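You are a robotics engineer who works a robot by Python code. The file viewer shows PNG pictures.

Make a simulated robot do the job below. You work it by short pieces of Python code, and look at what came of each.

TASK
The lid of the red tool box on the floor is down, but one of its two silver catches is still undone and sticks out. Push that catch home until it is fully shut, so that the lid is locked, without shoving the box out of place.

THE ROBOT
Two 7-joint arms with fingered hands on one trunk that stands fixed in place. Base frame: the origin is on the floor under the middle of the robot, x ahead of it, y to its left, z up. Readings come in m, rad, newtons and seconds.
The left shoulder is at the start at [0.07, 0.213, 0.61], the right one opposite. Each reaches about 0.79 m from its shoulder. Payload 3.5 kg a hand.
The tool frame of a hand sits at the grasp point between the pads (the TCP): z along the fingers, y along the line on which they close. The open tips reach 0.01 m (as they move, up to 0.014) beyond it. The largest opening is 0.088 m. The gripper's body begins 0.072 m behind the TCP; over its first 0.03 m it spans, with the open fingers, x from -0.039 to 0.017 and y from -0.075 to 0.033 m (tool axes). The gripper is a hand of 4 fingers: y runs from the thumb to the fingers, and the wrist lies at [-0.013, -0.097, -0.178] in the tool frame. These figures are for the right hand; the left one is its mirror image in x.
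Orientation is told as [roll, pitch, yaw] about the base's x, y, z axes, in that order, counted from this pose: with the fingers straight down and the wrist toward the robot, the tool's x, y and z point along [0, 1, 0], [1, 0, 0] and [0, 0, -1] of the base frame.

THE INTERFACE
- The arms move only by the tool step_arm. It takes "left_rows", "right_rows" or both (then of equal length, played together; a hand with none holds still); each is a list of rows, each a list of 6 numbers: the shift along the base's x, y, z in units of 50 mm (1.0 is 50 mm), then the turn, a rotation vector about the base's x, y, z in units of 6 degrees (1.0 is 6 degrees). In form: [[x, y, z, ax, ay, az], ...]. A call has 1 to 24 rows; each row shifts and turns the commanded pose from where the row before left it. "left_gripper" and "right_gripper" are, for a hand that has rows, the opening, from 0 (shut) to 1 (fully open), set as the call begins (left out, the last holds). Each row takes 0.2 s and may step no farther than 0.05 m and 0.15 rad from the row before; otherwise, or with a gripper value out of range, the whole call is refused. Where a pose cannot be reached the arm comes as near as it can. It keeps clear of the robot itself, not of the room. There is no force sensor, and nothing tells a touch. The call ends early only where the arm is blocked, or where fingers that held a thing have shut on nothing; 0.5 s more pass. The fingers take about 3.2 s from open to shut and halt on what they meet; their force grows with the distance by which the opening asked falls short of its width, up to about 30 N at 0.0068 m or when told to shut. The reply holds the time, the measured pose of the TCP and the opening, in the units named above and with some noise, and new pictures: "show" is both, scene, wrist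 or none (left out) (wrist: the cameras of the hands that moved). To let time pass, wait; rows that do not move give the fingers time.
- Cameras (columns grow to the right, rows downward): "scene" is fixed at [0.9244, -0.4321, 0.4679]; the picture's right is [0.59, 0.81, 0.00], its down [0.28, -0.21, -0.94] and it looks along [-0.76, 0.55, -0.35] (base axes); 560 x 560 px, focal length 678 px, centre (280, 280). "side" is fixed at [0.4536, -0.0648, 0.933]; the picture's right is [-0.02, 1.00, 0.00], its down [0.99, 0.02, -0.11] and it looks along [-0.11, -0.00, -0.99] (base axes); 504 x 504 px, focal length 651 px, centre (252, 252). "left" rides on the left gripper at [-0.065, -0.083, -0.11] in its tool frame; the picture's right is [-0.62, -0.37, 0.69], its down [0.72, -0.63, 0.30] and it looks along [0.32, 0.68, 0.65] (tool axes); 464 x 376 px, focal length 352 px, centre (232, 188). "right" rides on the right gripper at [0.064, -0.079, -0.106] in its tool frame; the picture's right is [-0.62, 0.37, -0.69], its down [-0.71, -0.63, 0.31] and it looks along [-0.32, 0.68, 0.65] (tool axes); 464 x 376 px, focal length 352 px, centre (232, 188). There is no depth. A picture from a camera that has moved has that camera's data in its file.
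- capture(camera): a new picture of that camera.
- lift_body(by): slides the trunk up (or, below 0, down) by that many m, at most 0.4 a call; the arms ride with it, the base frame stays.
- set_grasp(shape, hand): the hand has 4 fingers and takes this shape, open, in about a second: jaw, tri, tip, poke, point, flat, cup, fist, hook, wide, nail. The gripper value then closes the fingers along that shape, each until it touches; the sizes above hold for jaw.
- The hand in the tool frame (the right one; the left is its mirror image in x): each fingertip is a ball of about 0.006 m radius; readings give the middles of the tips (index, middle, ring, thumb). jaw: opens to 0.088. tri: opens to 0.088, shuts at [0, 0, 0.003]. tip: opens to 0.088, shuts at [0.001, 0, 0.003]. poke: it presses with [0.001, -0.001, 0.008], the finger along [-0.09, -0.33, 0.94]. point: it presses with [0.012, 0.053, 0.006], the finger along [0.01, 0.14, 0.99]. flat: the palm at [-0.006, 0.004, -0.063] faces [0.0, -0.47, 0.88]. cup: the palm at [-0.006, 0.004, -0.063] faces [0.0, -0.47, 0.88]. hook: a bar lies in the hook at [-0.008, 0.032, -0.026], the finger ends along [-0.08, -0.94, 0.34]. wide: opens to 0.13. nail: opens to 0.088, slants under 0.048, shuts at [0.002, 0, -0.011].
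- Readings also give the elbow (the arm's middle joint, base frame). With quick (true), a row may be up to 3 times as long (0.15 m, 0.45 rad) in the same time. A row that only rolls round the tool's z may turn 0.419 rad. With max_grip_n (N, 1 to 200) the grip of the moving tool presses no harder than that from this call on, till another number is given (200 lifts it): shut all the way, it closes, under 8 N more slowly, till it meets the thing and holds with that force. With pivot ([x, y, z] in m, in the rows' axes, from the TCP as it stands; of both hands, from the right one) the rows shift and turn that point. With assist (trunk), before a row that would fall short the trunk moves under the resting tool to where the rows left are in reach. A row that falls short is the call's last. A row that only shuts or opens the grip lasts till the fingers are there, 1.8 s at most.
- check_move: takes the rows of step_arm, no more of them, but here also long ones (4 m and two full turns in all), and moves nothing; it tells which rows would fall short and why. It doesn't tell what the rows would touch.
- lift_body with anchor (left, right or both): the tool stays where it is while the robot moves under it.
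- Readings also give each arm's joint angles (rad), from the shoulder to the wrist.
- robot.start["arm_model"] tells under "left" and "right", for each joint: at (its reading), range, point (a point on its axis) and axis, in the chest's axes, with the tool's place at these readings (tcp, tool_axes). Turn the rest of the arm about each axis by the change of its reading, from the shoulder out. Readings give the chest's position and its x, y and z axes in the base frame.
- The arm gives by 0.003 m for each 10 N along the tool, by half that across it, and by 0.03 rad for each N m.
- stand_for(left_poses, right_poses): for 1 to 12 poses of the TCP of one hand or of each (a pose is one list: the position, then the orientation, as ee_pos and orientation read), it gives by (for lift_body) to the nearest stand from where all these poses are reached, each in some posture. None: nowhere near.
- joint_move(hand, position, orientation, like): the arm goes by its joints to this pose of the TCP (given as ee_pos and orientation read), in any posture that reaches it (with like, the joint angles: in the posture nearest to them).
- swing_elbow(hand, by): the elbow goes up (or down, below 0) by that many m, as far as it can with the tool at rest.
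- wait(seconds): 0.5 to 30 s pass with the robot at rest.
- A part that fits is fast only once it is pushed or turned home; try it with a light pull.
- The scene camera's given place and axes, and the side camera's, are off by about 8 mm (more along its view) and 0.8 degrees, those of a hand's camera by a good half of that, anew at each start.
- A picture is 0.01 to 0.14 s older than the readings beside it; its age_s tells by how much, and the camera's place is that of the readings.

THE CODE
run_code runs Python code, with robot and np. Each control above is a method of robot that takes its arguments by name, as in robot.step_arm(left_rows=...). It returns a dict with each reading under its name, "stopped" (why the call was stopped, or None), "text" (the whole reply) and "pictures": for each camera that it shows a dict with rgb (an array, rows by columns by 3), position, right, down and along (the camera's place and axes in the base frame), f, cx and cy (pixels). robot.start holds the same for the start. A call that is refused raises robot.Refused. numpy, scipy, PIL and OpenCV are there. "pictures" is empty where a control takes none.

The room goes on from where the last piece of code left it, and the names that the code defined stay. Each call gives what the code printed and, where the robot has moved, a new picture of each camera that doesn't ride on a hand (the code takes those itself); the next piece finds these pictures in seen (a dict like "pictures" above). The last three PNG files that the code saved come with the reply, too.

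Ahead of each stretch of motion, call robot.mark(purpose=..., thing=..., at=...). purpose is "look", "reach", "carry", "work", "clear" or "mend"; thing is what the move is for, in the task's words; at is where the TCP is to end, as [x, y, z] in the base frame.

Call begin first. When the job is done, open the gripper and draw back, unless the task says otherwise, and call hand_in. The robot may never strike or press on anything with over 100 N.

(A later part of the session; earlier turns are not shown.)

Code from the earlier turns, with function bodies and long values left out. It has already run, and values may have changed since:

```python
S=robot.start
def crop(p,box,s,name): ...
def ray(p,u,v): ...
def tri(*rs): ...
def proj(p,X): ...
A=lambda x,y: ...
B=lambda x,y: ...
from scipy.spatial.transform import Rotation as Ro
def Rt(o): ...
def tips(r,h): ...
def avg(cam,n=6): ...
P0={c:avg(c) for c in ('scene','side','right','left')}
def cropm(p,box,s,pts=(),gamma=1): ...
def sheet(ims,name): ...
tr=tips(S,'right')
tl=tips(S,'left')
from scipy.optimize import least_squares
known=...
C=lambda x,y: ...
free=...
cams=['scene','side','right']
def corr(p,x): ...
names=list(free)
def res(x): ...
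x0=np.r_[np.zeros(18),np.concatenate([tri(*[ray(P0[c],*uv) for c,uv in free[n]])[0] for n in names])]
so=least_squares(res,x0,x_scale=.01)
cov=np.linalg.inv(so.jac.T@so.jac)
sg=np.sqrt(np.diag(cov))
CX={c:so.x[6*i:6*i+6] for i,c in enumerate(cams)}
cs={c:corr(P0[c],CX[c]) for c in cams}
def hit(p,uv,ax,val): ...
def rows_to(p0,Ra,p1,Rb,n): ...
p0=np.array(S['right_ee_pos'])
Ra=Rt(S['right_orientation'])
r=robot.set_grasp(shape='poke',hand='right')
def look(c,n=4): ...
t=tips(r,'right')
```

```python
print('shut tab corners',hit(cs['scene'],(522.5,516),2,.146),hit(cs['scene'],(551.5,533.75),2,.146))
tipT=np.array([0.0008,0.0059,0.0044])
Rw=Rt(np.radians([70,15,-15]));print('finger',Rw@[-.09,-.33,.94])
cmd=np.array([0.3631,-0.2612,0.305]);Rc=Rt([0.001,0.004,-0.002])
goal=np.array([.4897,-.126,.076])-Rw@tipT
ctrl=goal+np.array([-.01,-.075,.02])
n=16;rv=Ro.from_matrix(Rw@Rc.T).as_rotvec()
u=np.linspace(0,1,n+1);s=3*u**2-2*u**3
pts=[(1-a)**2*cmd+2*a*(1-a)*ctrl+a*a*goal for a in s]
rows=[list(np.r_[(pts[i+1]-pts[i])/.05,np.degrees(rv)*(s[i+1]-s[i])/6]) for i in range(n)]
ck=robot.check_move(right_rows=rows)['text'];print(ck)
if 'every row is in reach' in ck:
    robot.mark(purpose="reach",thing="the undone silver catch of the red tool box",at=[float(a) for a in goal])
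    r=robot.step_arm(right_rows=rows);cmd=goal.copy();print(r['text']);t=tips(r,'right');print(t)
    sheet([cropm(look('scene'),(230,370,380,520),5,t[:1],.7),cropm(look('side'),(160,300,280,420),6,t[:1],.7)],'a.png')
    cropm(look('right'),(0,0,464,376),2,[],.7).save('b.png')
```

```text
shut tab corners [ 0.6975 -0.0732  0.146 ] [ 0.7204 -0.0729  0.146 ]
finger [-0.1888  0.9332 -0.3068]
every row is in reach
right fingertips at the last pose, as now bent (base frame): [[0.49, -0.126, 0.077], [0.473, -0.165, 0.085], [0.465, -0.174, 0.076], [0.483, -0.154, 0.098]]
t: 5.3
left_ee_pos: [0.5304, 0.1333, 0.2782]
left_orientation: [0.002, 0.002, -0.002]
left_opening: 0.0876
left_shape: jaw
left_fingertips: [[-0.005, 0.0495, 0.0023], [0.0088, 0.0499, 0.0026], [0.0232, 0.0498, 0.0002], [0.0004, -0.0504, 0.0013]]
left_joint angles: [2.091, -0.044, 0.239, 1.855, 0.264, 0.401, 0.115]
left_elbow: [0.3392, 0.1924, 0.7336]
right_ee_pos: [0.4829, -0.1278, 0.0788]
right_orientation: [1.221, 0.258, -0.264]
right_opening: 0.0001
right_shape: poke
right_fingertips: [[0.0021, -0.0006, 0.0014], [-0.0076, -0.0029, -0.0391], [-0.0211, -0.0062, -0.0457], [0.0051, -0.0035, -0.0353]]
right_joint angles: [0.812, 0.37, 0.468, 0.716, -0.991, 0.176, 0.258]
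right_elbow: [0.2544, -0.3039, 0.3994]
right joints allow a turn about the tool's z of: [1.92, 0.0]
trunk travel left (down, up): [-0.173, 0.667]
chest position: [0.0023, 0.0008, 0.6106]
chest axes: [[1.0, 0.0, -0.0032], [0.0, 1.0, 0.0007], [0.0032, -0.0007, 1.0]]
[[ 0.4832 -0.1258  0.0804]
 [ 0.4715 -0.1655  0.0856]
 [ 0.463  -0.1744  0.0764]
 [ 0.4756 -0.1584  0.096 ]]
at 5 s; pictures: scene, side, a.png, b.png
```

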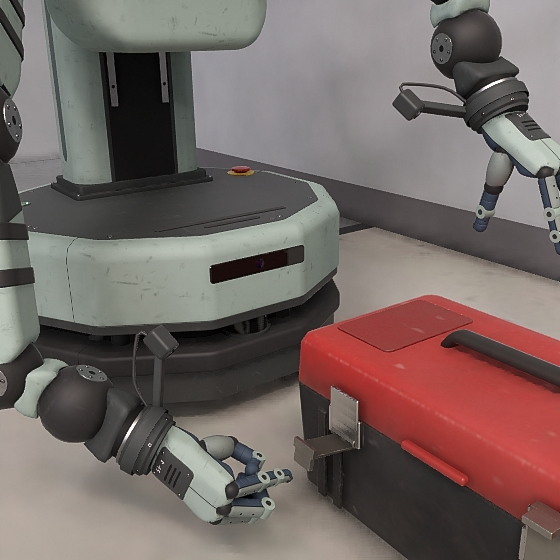

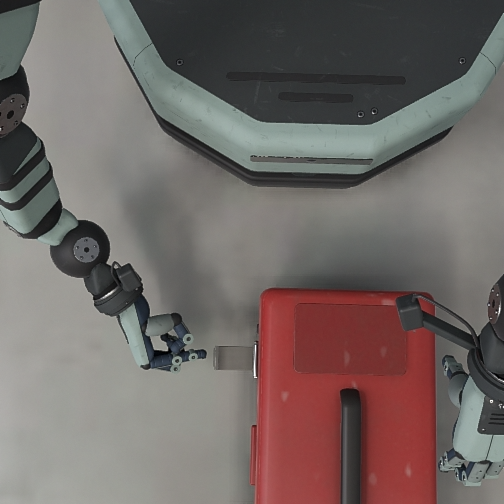

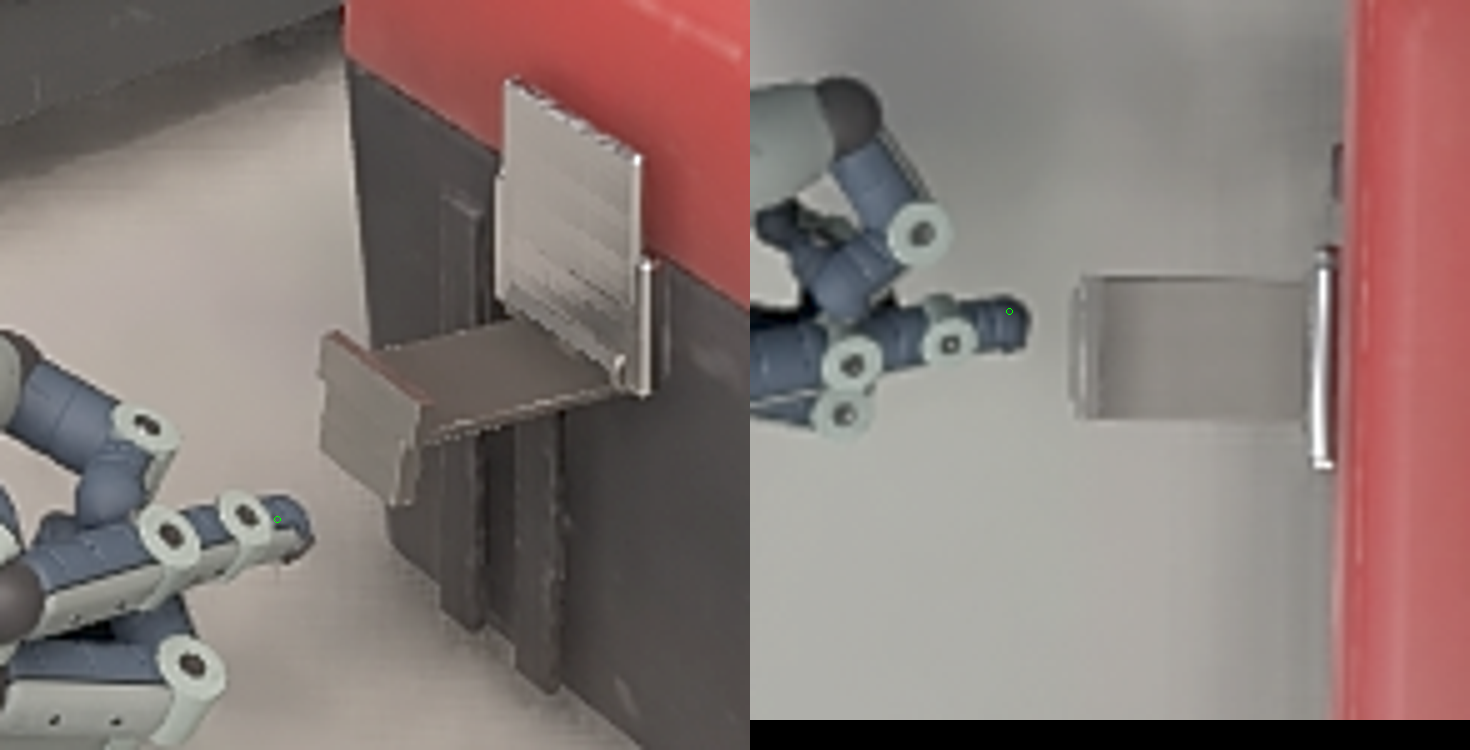

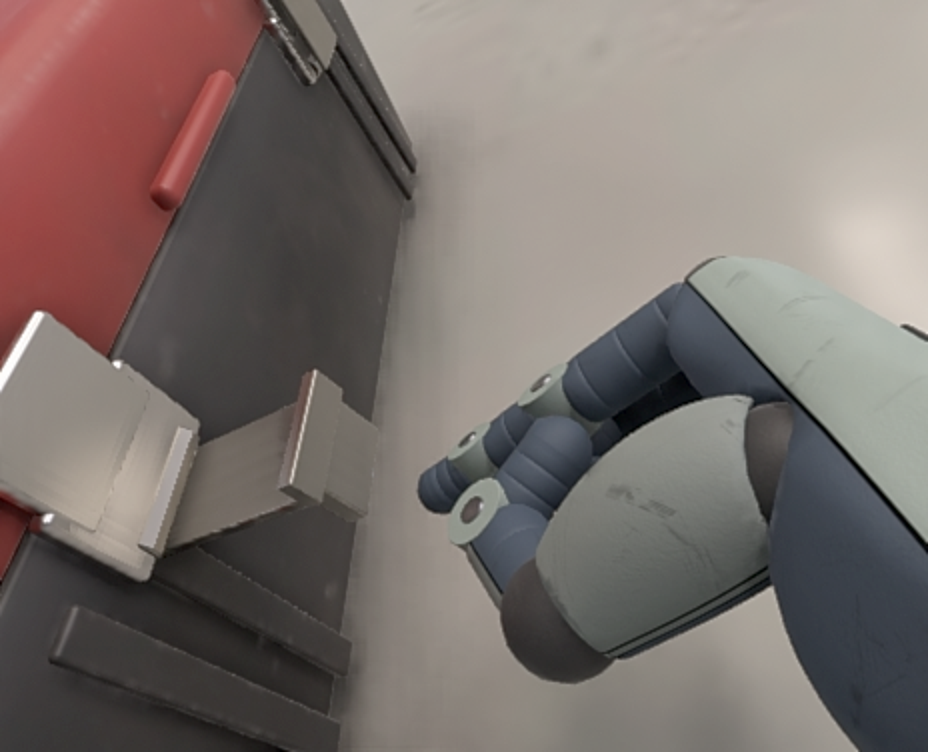

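```python
print('tip seen',tri(ray(cs['scene'],286.8,474.8),ray(cs['side'],202.2,353.7)))
W1=avg('right',6)
cropm(W1,(0,140,240,300),6,[],.7).save('a.png')
w=corr(W1,CX['right'])
for j,n in enumerate(names):print(n,(proj(w,so.x[18+3*j:21+3*j])-[0,140])*6)
print('tip',(proj(w,t[0])-[0,140])*6)
```

```text
tip seen (array([ 0.4857, -0.1266,  0.0813]), [np.float64(0.00042860308475368357), np.float64(0.00042860308475370595)])
hook- [903.1349 501.9147]
hook+ [976.3702 173.5803]
tab- [1134.585   615.3566]
tab+ [1159.6104  351.5099]
plate- [-163.4098  429.228 ]
plate+ [100.8793  -0.956 ]
base+ [359.0594 156.6001]
hinge+ [592.423  419.8594]
tip [1355.6958  566.6166]
at 5 s; pictures: a.png
```

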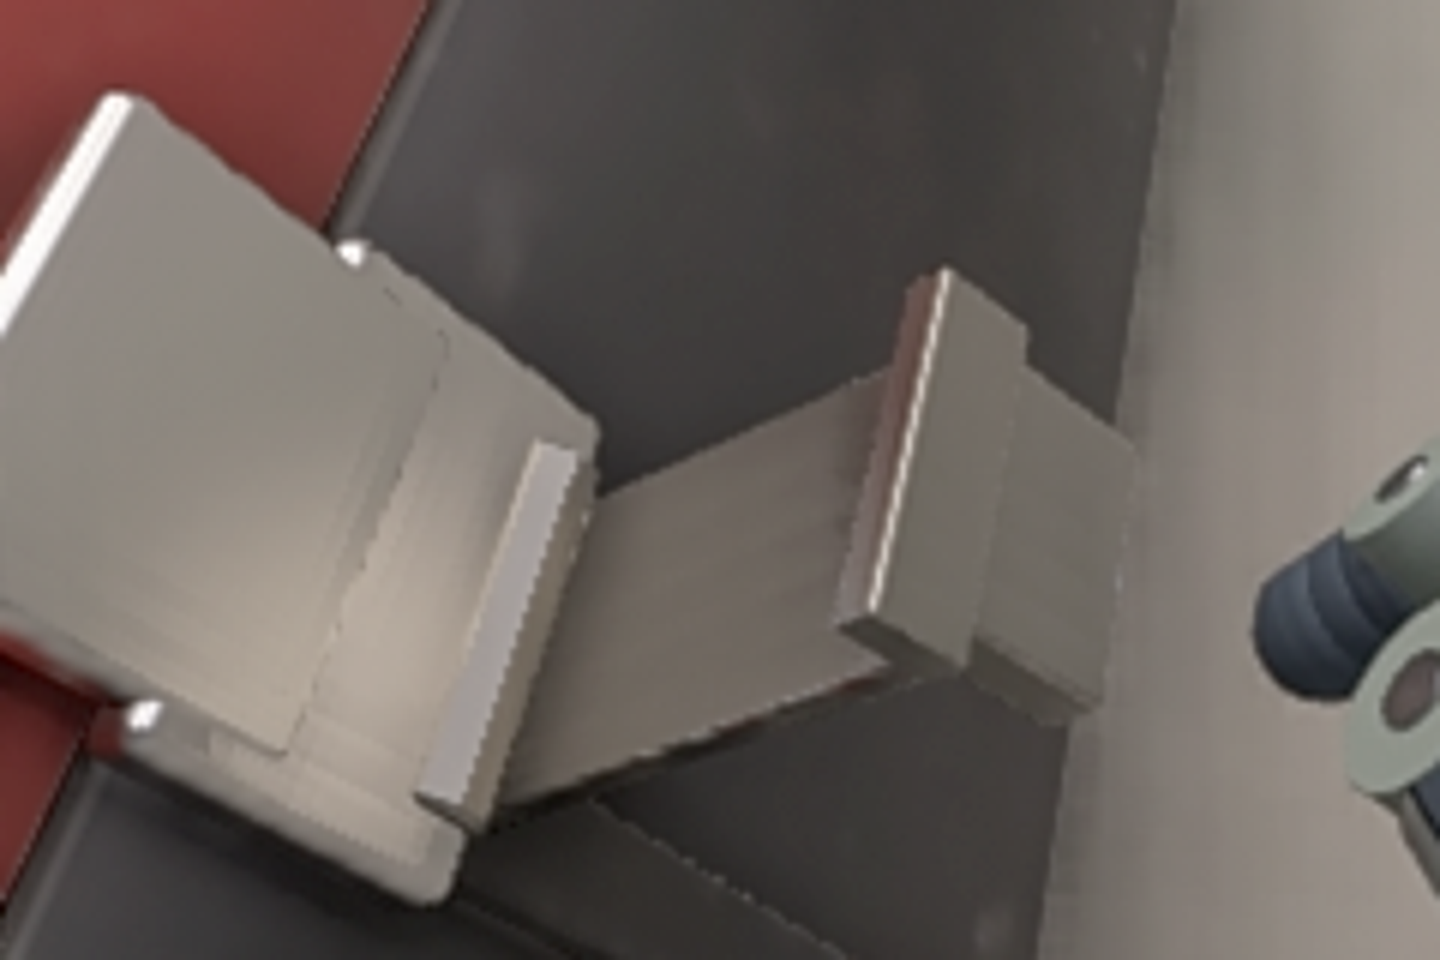

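```python
def corr2(p,x):
    M=np.c_[p['right'],p['down'],p['along']];return corr(p,np.r_[M@x[:3],M@x[3:]])
D=lambda x,y:(x/6,140+y/6)
free2={k:list(v) for k,v in free.items()}
for k,uv in {'hook-':D(873,615),'hook+':D(946,267),'tab-':D(1101,706),'tab+':D(1136,443),'plate+':D(124,100),'base+':D(355,253)}.items():free2[k].append(('w',uv))
free2['hinge+']=[('scene',(285+762/11,380+715/11)),('side',B(527,503)),('w',D(572,470))]
known2=known+[('scene',t[0],(286.8,474.8),.8),('side',t[0],(202.2,353.7),.8),('w',t[0],D(1326,629),2)]
def camset(x):
    return {'scene':corr(P0['scene'],x[:6]),'side':corr(P0['side'],x[6:12]),'right':corr2(P0['right'],x[12:18]+x[-6:]),'w':corr2(W1,x[12:18])}
def res2(x):
    c_=camset(x);r=list(x[-6:-3]/.0006)+list(x[-3:]/.003)
    for i,c in enumerate(cams):
        k=.55 if c=='right' else 1
        r+=list(x[6*i:6*i+3]/(.008*k))+list(x[6*i+3:6*i+6]/(.014*k))
    for c,X,uv,s in known2:r+=list((proj(c_[c],X)-uv)/s)
    for j,n in enumerate(names):
        for c,uv in free2[n]:r+=list((proj(c_[c],x[18+3*j:21+3*j])-uv)/.7)
    return np.array(r)
s2=least_squares(res2,np.r_[so.x[:12],np.zeros(6),so.x[18:],np.zeros(6)],x_scale=.01);print(s2.cost)
G={n:s2.x[18+3*j:21+3*j] for j,n in enumerate(names)}
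for n in G:print(n,G[n])
c2=camset(s2.x);CX['scene']=s2.x[:6];CX['side']=s2.x[6:12];WX=s2.x[12:18]
print('tip seen',tri(ray(c2['scene'],286.8,474.8),ray(c2['side'],202.2,353.7),ray(c2['w'],*D(1326,629))),'read',t[0])
print('tab inner',hit(c2['w'],D(1052,728),0,G['tab-'][0]))
for nm,uv in [('lever top outer',(890,665)),('lever top inner',(500,805)),('lever bottom outer',(962,672)),('lever bottom mid',(600,800)),('hook in',(837,625))]:print(nm,hit(c2['w'],D(*uv),0,G['hook-'][0]))
print('hinge-',hit(c2['w'],D(452,815),0,G['hook-'][0]-.0015))
print('shut tab corners',hit(c2['scene'],(522.5,516),2,.147),hit(c2['scene'],(551.5,533.75),2,.147),'shut hook',hit(c2['scene'],(470+545/8,470+245/8),2,.147),'plate',hit(c2['scene'],(470+474/8,470+283/8),2,G['plate-'][2]))
```

```text
23.37230740483586
hook- [ 0.4725 -0.1071  0.1082]
hook+ [ 0.5016 -0.1073  0.1087]
tab- [ 0.4759 -0.1108  0.0864]
tab+ [ 0.4991 -0.1108  0.087 ]
plate- [ 0.4689 -0.0583  0.1451]
plate+ [ 0.5061 -0.0585  0.144 ]
base+ [ 0.5086 -0.0581  0.1227]
hinge+ [ 0.5034 -0.0591  0.0969]
tip seen (array([ 0.483 , -0.1255,  0.0798]), [np.float64(0.0004497745802057254), np.float64(0.0004651683932755035), np.float64(0.00020995763353484945)]) read [ 0.4832 -0.1258  0.0804]
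tab inner [ 0.4759 -0.1055  0.0849]
lever top outer [ 0.4725 -0.104   0.102 ]
lever top inner [ 0.4725 -0.0618  0.0951]
lever bottom outer [ 0.4725 -0.1081  0.0994]
lever bottom mid [ 0.4725 -0.07    0.0929]
hook in [ 0.4725 -0.1038  0.1078]
hinge- [ 0.471  -0.0597  0.0973]
shut tab corners [ 0.6978 -0.0761  0.147 ] [ 0.7206 -0.076   0.147 ] shut hook [ 0.6944 -0.0529  0.147 ] plate [ 0.6924 -0.0603  0.1451]
at 5 s; pictures: none, as the robot has not moved
```

```python
tipT=np.array([0.0021,-0.0006,0.0014])
H=np.array([.4875,-.0595,.0955])
def arc(th,rr,nn=.0225):
    a=np.radians(th);return H+rr*np.array([0,-np.cos(a),np.sin(a)])+nn*np.array([0,-np.sin(a),-np.cos(a)])
def go(tp,purpose,thing="the undone silver catch of the red tool box"):
    global cmd,r,t
    ps=[cmd]+[np.array(p)-Rw@tipT for p in tp]
    rows=[[float(v) for v in (b-a)/.05]+[0,0,0] for a,b in zip(ps,ps[1:])]
    ck=robot.check_move(right_rows=rows)['text']
    assert 'every row is in reach' in ck,ck
    robot.mark(purpose=purpose,thing=thing,at=[float(v) for v in ps[-1]])
    r=robot.step_arm(right_rows=rows);cmd=ps[-1];t=tips(r,'right')
    print('stopped',r['stopped'],'cmd',cmd,'pos',r['right_ee_pos'],r['right_orientation'],'tipT',r['right_fingertips'][0],'tip',t[0],'aim',tp[-1])
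def views():
    global L
    L={c:look(c) for c in('scene','side','right')}
    sheet([cropm(L['scene'],(260,350,380,470),6,t[:1],.7),cropm(L['side'],(195,315,285,405),8,t[:1],.7)],'a.png')
    cropm(L['right'],(60,140,340,376),4,[],.7).save('b.png')
tp=[[.4845,-.1215,.0782],[.4868,-.1145,.0765],[.4875,-.1075,.0775]]+[arc(a,np.interp(a,[9,68],[.0445,.046])) for a in (14,23,32,41,50,58,65,69)]
go(tp,'work');views()
```

```text
stopped None cmd [ 0.4872 -0.099   0.1288] pos [0.4881, -0.097, 0.1318] [1.219, 0.256, -0.264] tipT [0.0015, 0.0001, 0.0018] tip [ 0.489  -0.0949  0.1325] aim [ 0.4875 -0.097   0.1304]
at 8 s; pictures: scene, side, a.png, b.png
```

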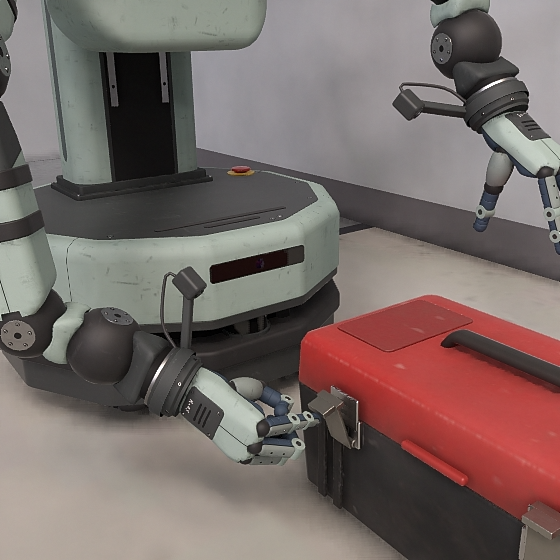

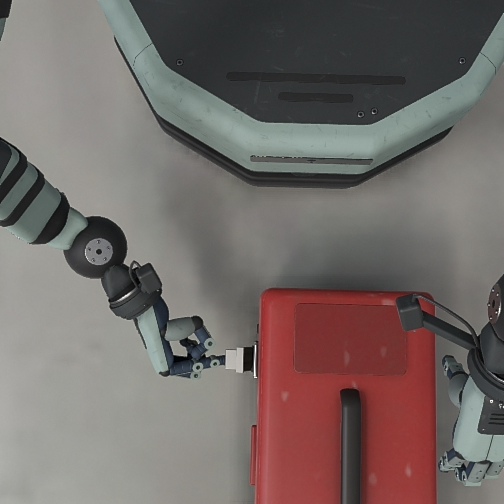

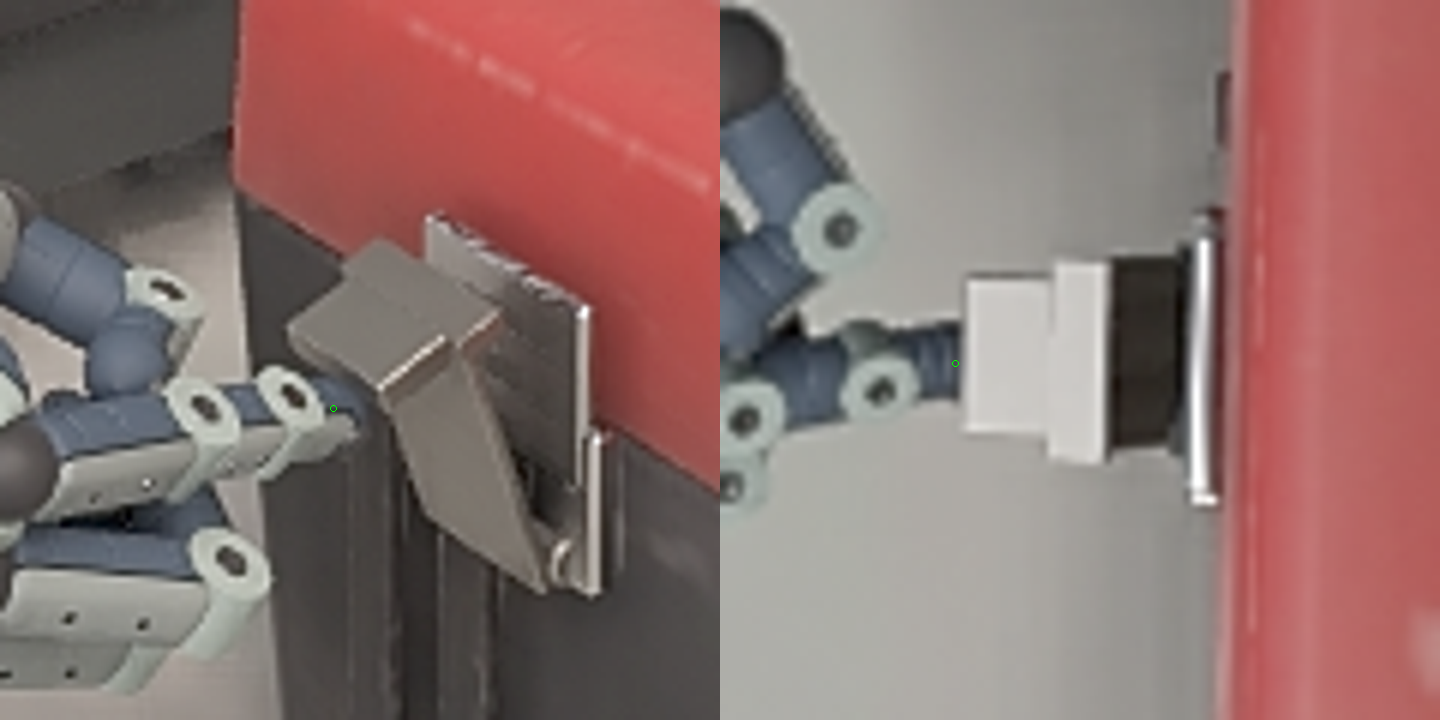

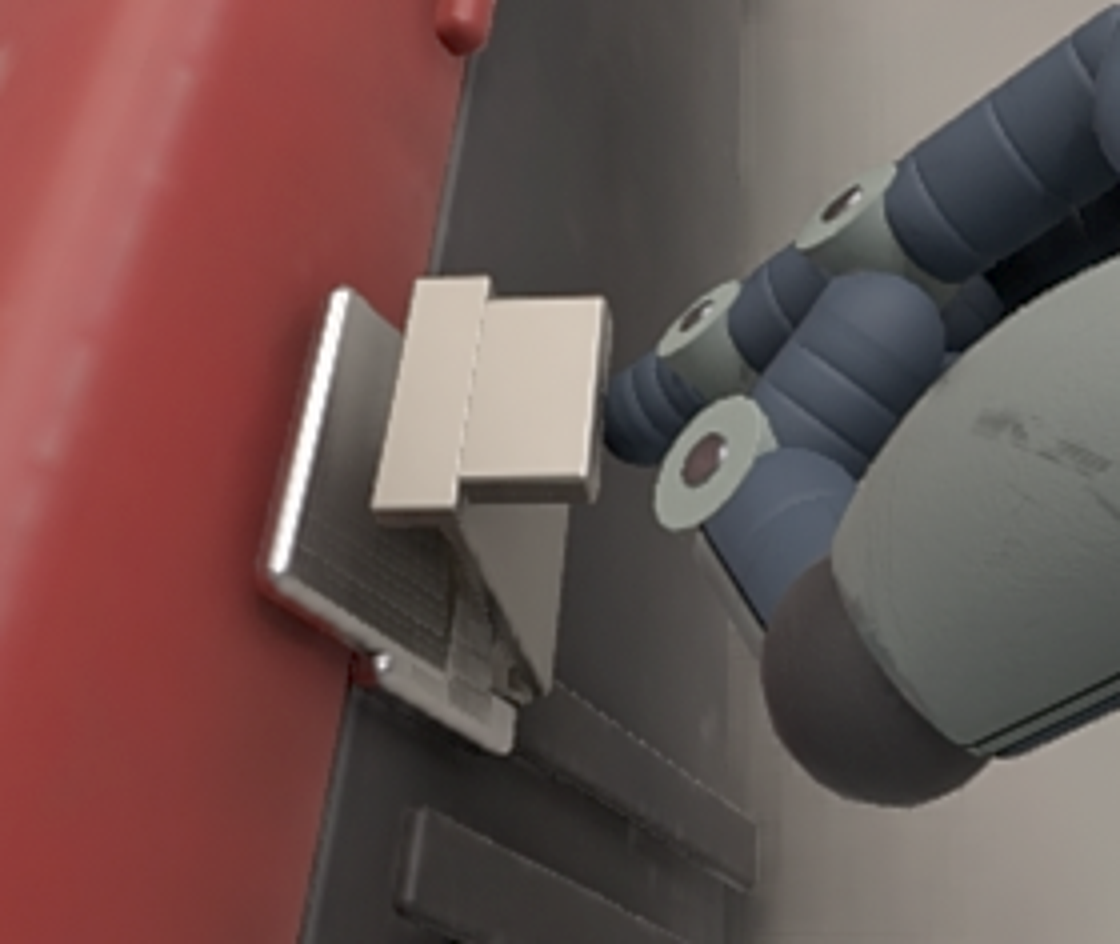

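```python
q=robot.capture(camera='right');print(q['text'])
w2=corr2(q['pictures']['right'],WX)
E=lambda x,y:(60+x/4,140+y/4)
F=lambda x,y:(260+x/6,350+y/6)
K=lambda x,y:(195+(x-720)/8,315+y/8)
G2={}
for n,a,b,c in [('tab-',(287,326),(965,277),(587,477)),('tab+',(381,390),(963,431),(604,298)),('hook-',(381,238),(1111,262),(373,509)),('hook+',(500,311),(1106,464),(416,278))]:
    X,e=tri(ray(L['scene'],*F(*a)),ray(L['side'],*K(*b)),ray(w2,*E(*c)));G2[n]=X;print(n,X,np.round(e,4))
a=np.array([G[n][1:] for n in G2]);b=np.array([G2[n][1:] for n in G2])
za=a[:,0]+1j*a[:,1];zb=b[:,0]+1j*b[:,1]
k=np.sum((zb-zb.mean())*np.conj(za-za.mean()));k/=abs(k)
print('turn',np.degrees(np.angle(k)),'hinge',(zb.mean()-k*za.mean())/(1-k))
cropm(q['pictures']['right'],(60,140,340,376),4,[],.7).save('b.png')
```

```text
taken
tab- [ 0.4761 -0.0942  0.1406] [0.0003 0.0006 0.0008]
tab+ [ 0.499  -0.0938  0.14  ] [0.0002 0.0006 0.0007]
hook- [ 0.4732 -0.0725  0.1473] [0.0005 0.0009 0.0011]
hook+ [ 0.5026 -0.0726  0.1476] [0.0005 0.0009 0.0009]
turn -62.17584516590009 hinge (-0.05771512398875769+0.0993801258728567j)
at 8 s; pictures: b.png
```

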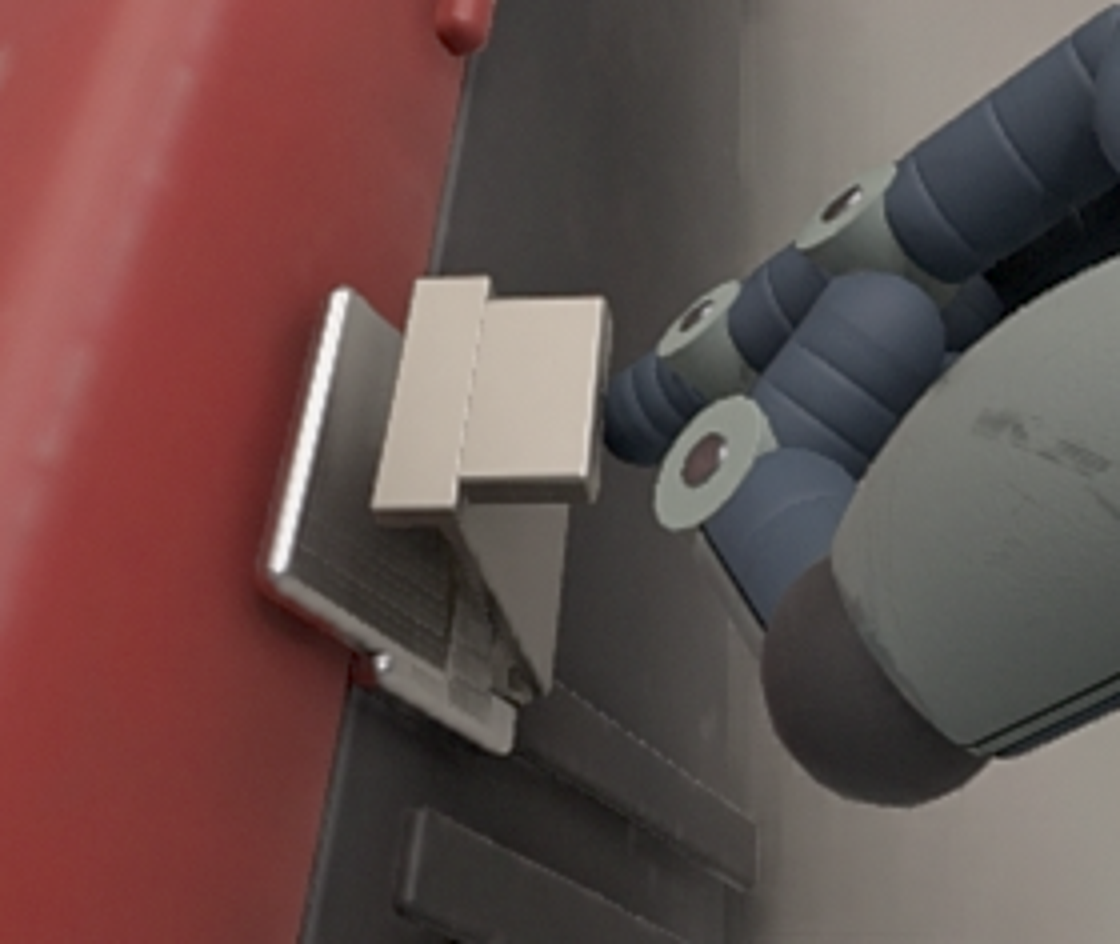

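```python
def pose_from_cam():
    out=[]
    M0=np.c_[S['pictures']['right']['right'],S['pictures']['right']['down'],S['pictures']['right']['along']]
    off=M0.T@(np.array(S['right_ee_pos'])-S['pictures']['right']['position'])
    for _ in range(4):
        p=robot.capture(camera='right')['pictures']['right']
        out.append(p['position']+np.c_[p['right'],p['down'],p['along']]@off)
    return np.array(out)
print(pose_from_cam(),cmd)
print('tip seen',tri(ray(L['scene'],*F(331,409)),ray(L['side'],*K(950,360)),ray(w2,*E(655,415))))
print('plate+',tri(ray(L['scene'],*A(612,290)),ray(L['side'],*B(538,550)),ray(w2,*E(343,293))))
print('shut tab corners',hit(c2['scene'],(522.5,516),2,.149),hit(c2['scene'],(551.5,533.75),2,.149))
```

```text
[[ 0.4867 -0.0976  0.1289]
 [ 0.4867 -0.0976  0.1289]
 [ 0.4867 -0.0976  0.1289]
 [ 0.4867 -0.0976  0.1289]] [ 0.4872 -0.099   0.1288]
tip seen (array([ 0.4885, -0.0961,  0.1317]), [np.float64(0.001098820621332888), np.float64(0.00024208819005728418), np.float64(0.0012855909348948506)])
plate+ (array([ 0.5062, -0.0587,  0.1446]), [np.float64(0.0005959517383358905), np.float64(0.0008103721569619188), np.float64(0.0011195679486563645)])
shut tab corners [ 0.6992 -0.0784  0.149 ] [ 0.7218 -0.0783  0.149 ]
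at 8 s; pictures: none, as the robot has not moved
```

```python
H=np.array([.4875,-.0585,.0985])
go([arc(a,rr,.026) for a,rr in[(74,.0445),(78,.046),(82,.0468),(86,.047),(89,.047),(91,.047)]],'work');views()
```

```text
stopped None cmd [ 0.4872 -0.0857  0.1443] pos [0.4873, -0.0869, 0.1445] [1.218, 0.259, -0.266] tipT [0.0015, 0.0001, 0.0018] tip [ 0.4882 -0.0848  0.1452] aim [ 0.4875 -0.0837  0.1459]
at 10 s; pictures: scene, side, a.png, b.png
```

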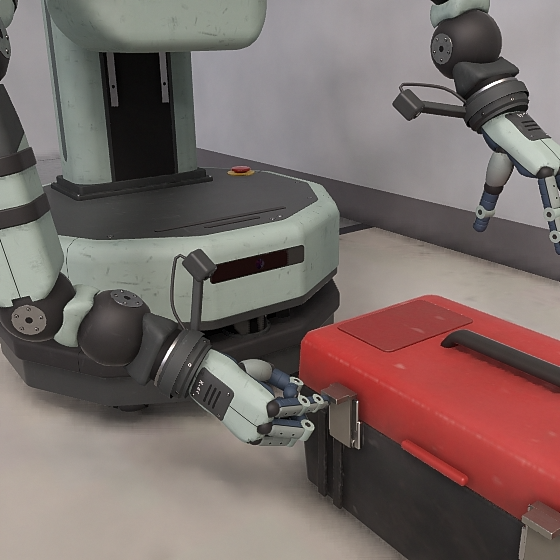

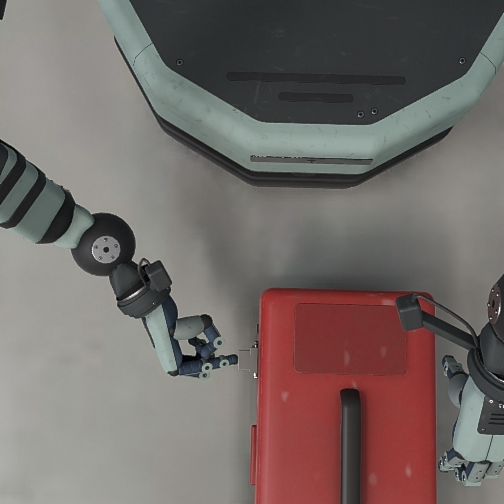

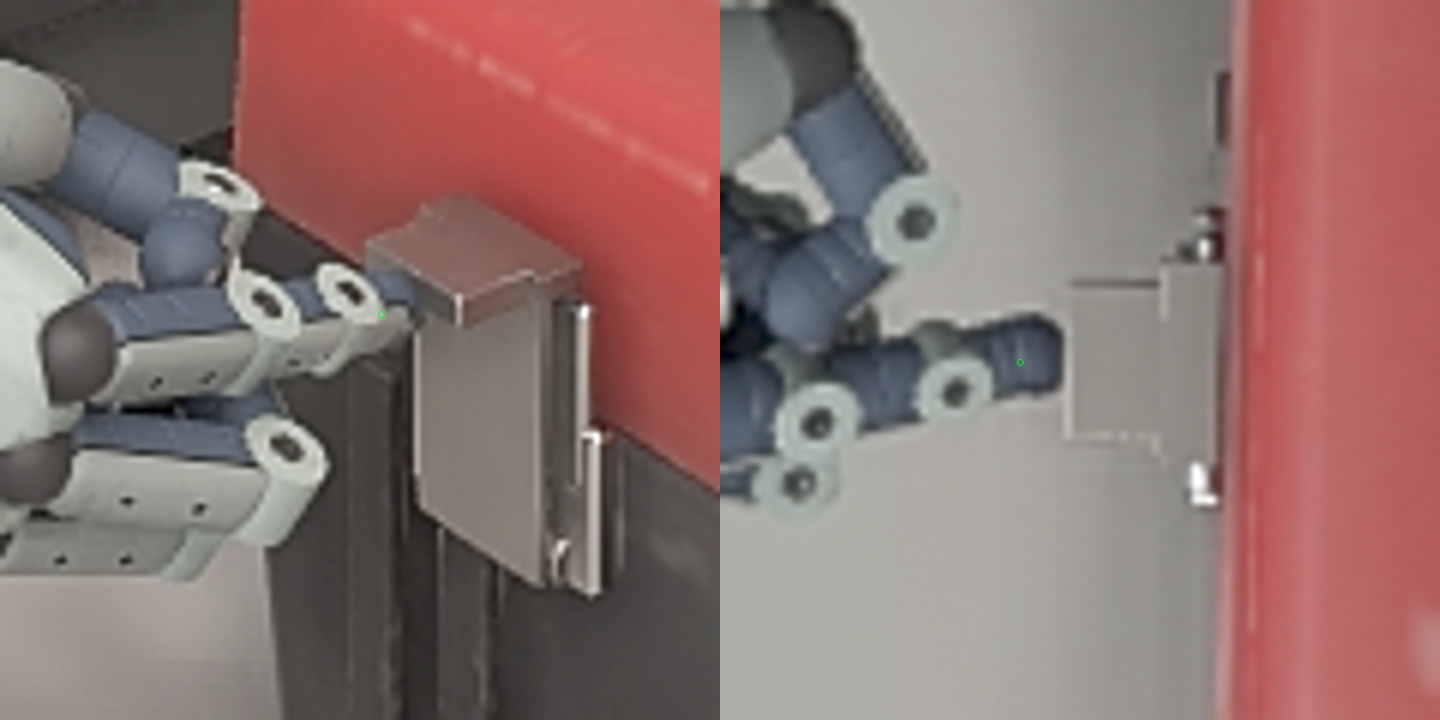

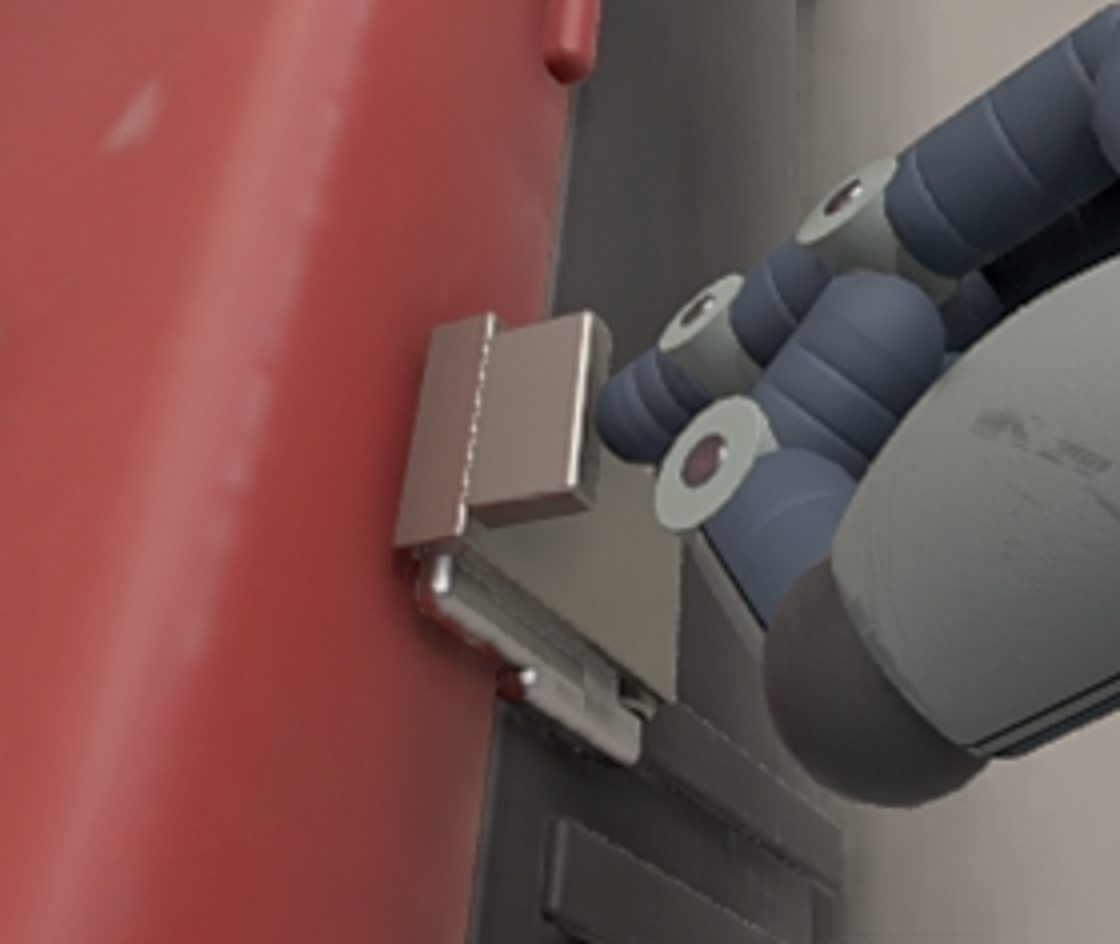

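```python
w3=corr2(L['right'],WX);G3={}
for n,a,b,c in [('tab-',(366,242),(1068,284),(573,487)),('tab+',(459,295),(1066,438),(589,313)),('hook-',(462,195),(1222,262),(395,546)),('hook+',(581,266),(1217,464),(435,326))]:
    X,e=tri(ray(L['scene'],*F(*a)),ray(L['side'],*K(*b)),ray(w3,*E(*c)));G3[n]=X;print(n,X,np.round(e,4))
print('lever foot',hit(L['scene'],F(537,587),0,.502),'lever head',hit(L['scene'],F(540,285),0,.502))
print(pose_from_cam()[0])
import cv2
g=lambda p:cv2.cvtColor(p['rgb'],cv2.COLOR_RGB2GRAY).astype(np.float32)[380:500,245:400]
print('box shift px',cv2.phaseCorrelate(g(P0['side']),g(L['side'])))
# this catch's corners carried over to the other catch by its plate
dx=hit(L['scene'],(470+474/8,470+283/8),2,G['plate-'][2])-G['plate-'];print(dx)
pp=[G3[n]+dx for n in G3]+[G['plate-']+dx]
sheet([cropm(L['scene'],(500,485,560,560),10,pp,.7),cropm(L['scene'],(310,375,370,450),10,[p-dx for p in pp],.7)],'a.png')
cropm(L['right'],(0,0,464,376),3,[],.7).save('b.png')
```

```text
tab- [ 0.4764 -0.0784  0.1503] [0.0003 0.0005 0.0006]
tab+ [ 0.4988 -0.0782  0.1507] [0.0004 0.0005 0.0008]
hook- [ 0.4731 -0.0557  0.1498] [0.0002 0.0008 0.0009]
hook+ [ 0.5024 -0.0559  0.1501] [0.0003 0.0008 0.0008]
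lever foot [ 0.502  -0.0638  0.0945] lever head [ 0.502  -0.0644  0.1495]
[ 0.4846 -0.0864  0.1436]
box shift px ((-0.0045655477012616075, -0.017216178165469387), 1.0025774237513543)
[ 0.2235 -0.002  -0.    ]
at 10 s; pictures: a.png, b.png
```

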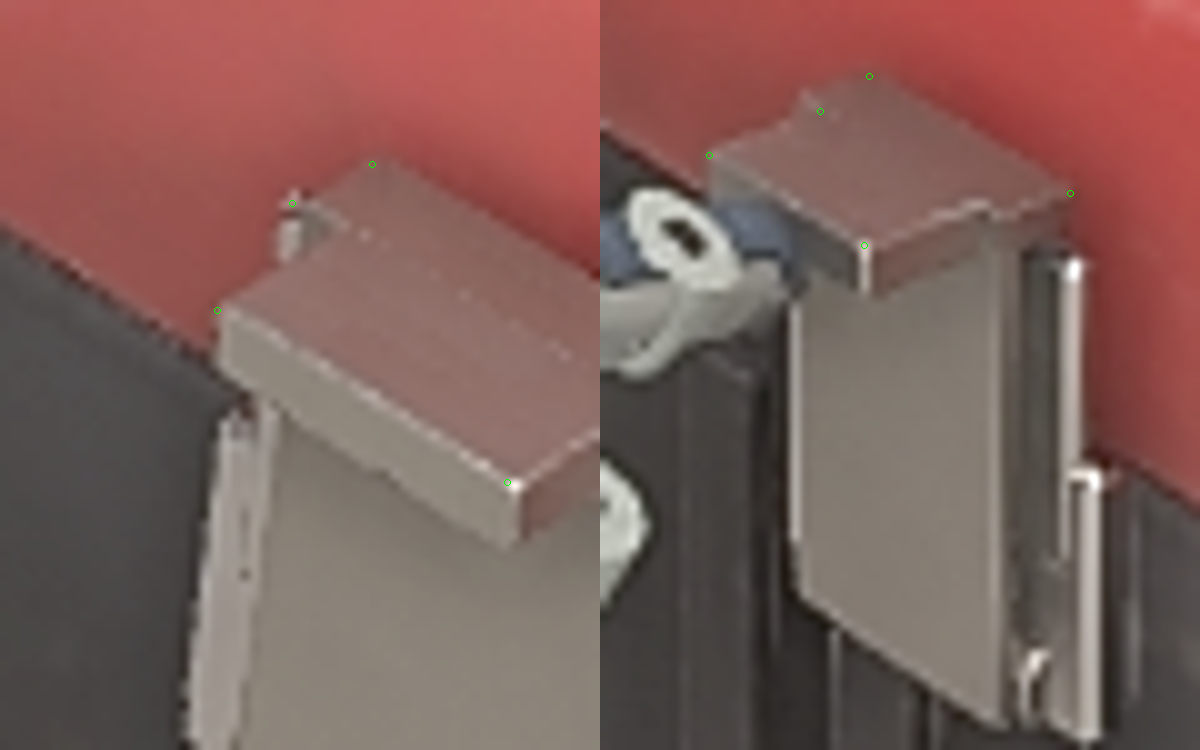

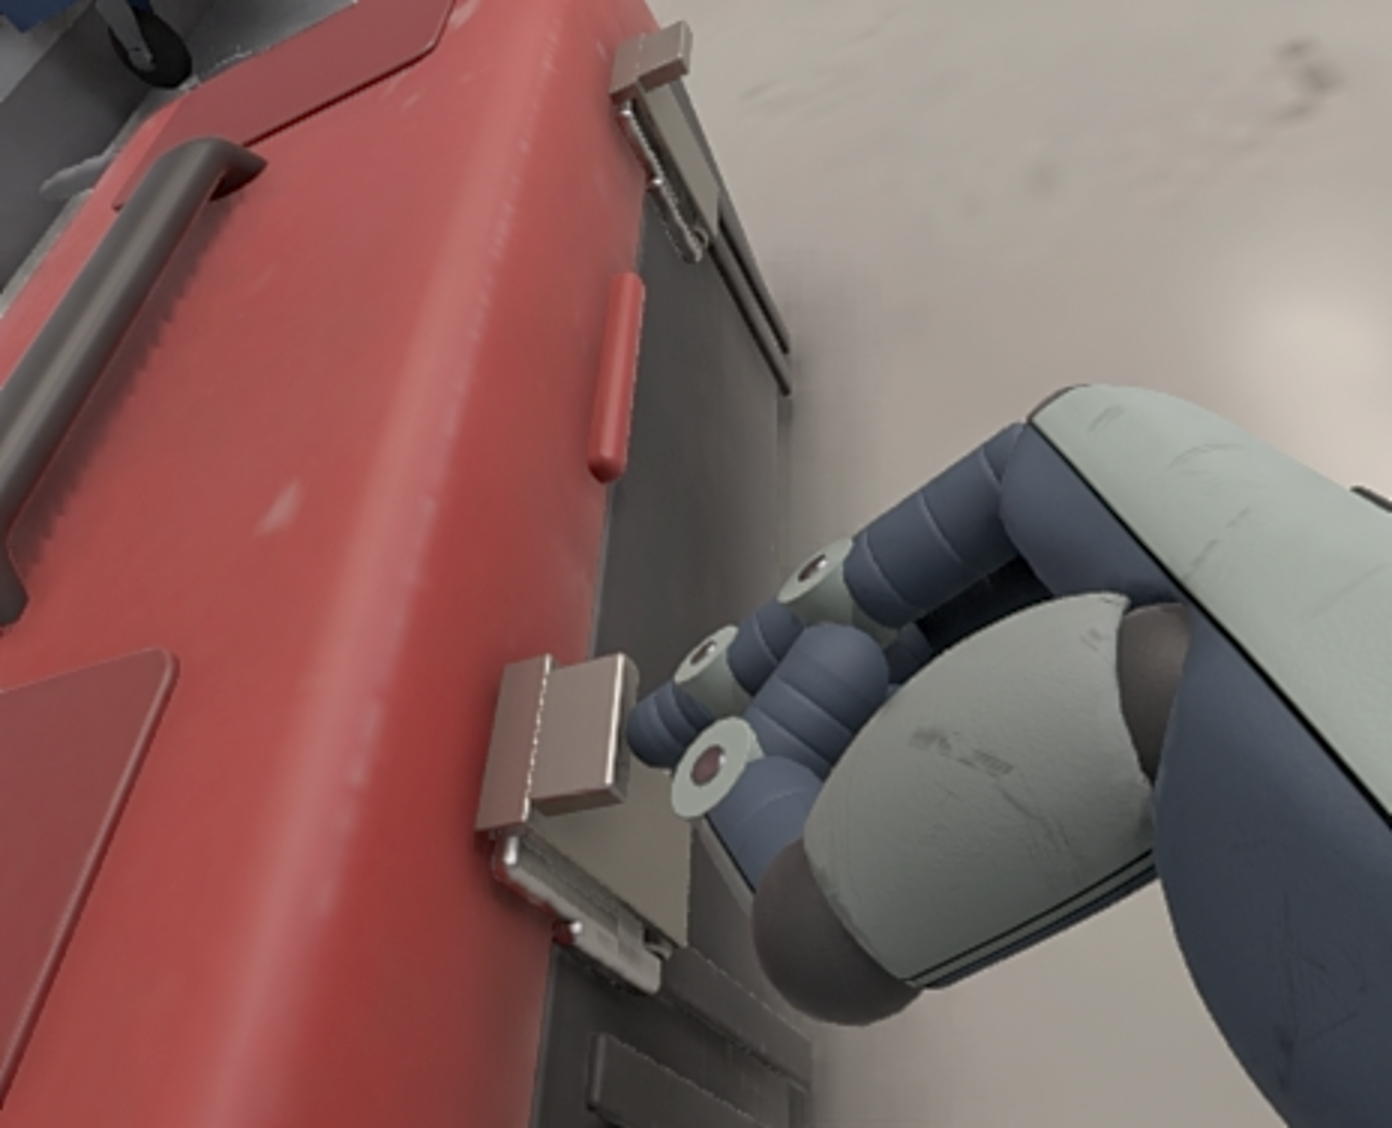

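```python
Lb=L;e=cmd+Rw@tipT
go([e+[0,.001,.0003],e+[0,.002,.0005]],'work');views()
print('box shift px',cv2.phaseCorrelate(g(P0['side']),g(L['side'])))
sheet([cropm(Lb['scene'],(310,375,370,450),10,list(G3.values()),.7),cropm(L['scene'],(310,375,370,450),10,list(G3.values()),.7)],'c.png')
```

```text
stopped None cmd [ 0.4872 -0.0837  0.1448] pos [0.4858, -0.0851, 0.1456] [1.222, 0.259, -0.266] tipT [0.0015, -0.0001, 0.0031] tip [ 0.4867 -0.0818  0.146 ] aim [ 0.4875 -0.0817  0.1464]
box shift px ((0.0002849127467214885, -0.026337029241986443), 1.016072166164716)
at 11 s; pictures: scene, side, a.png, b.png, c.png
```

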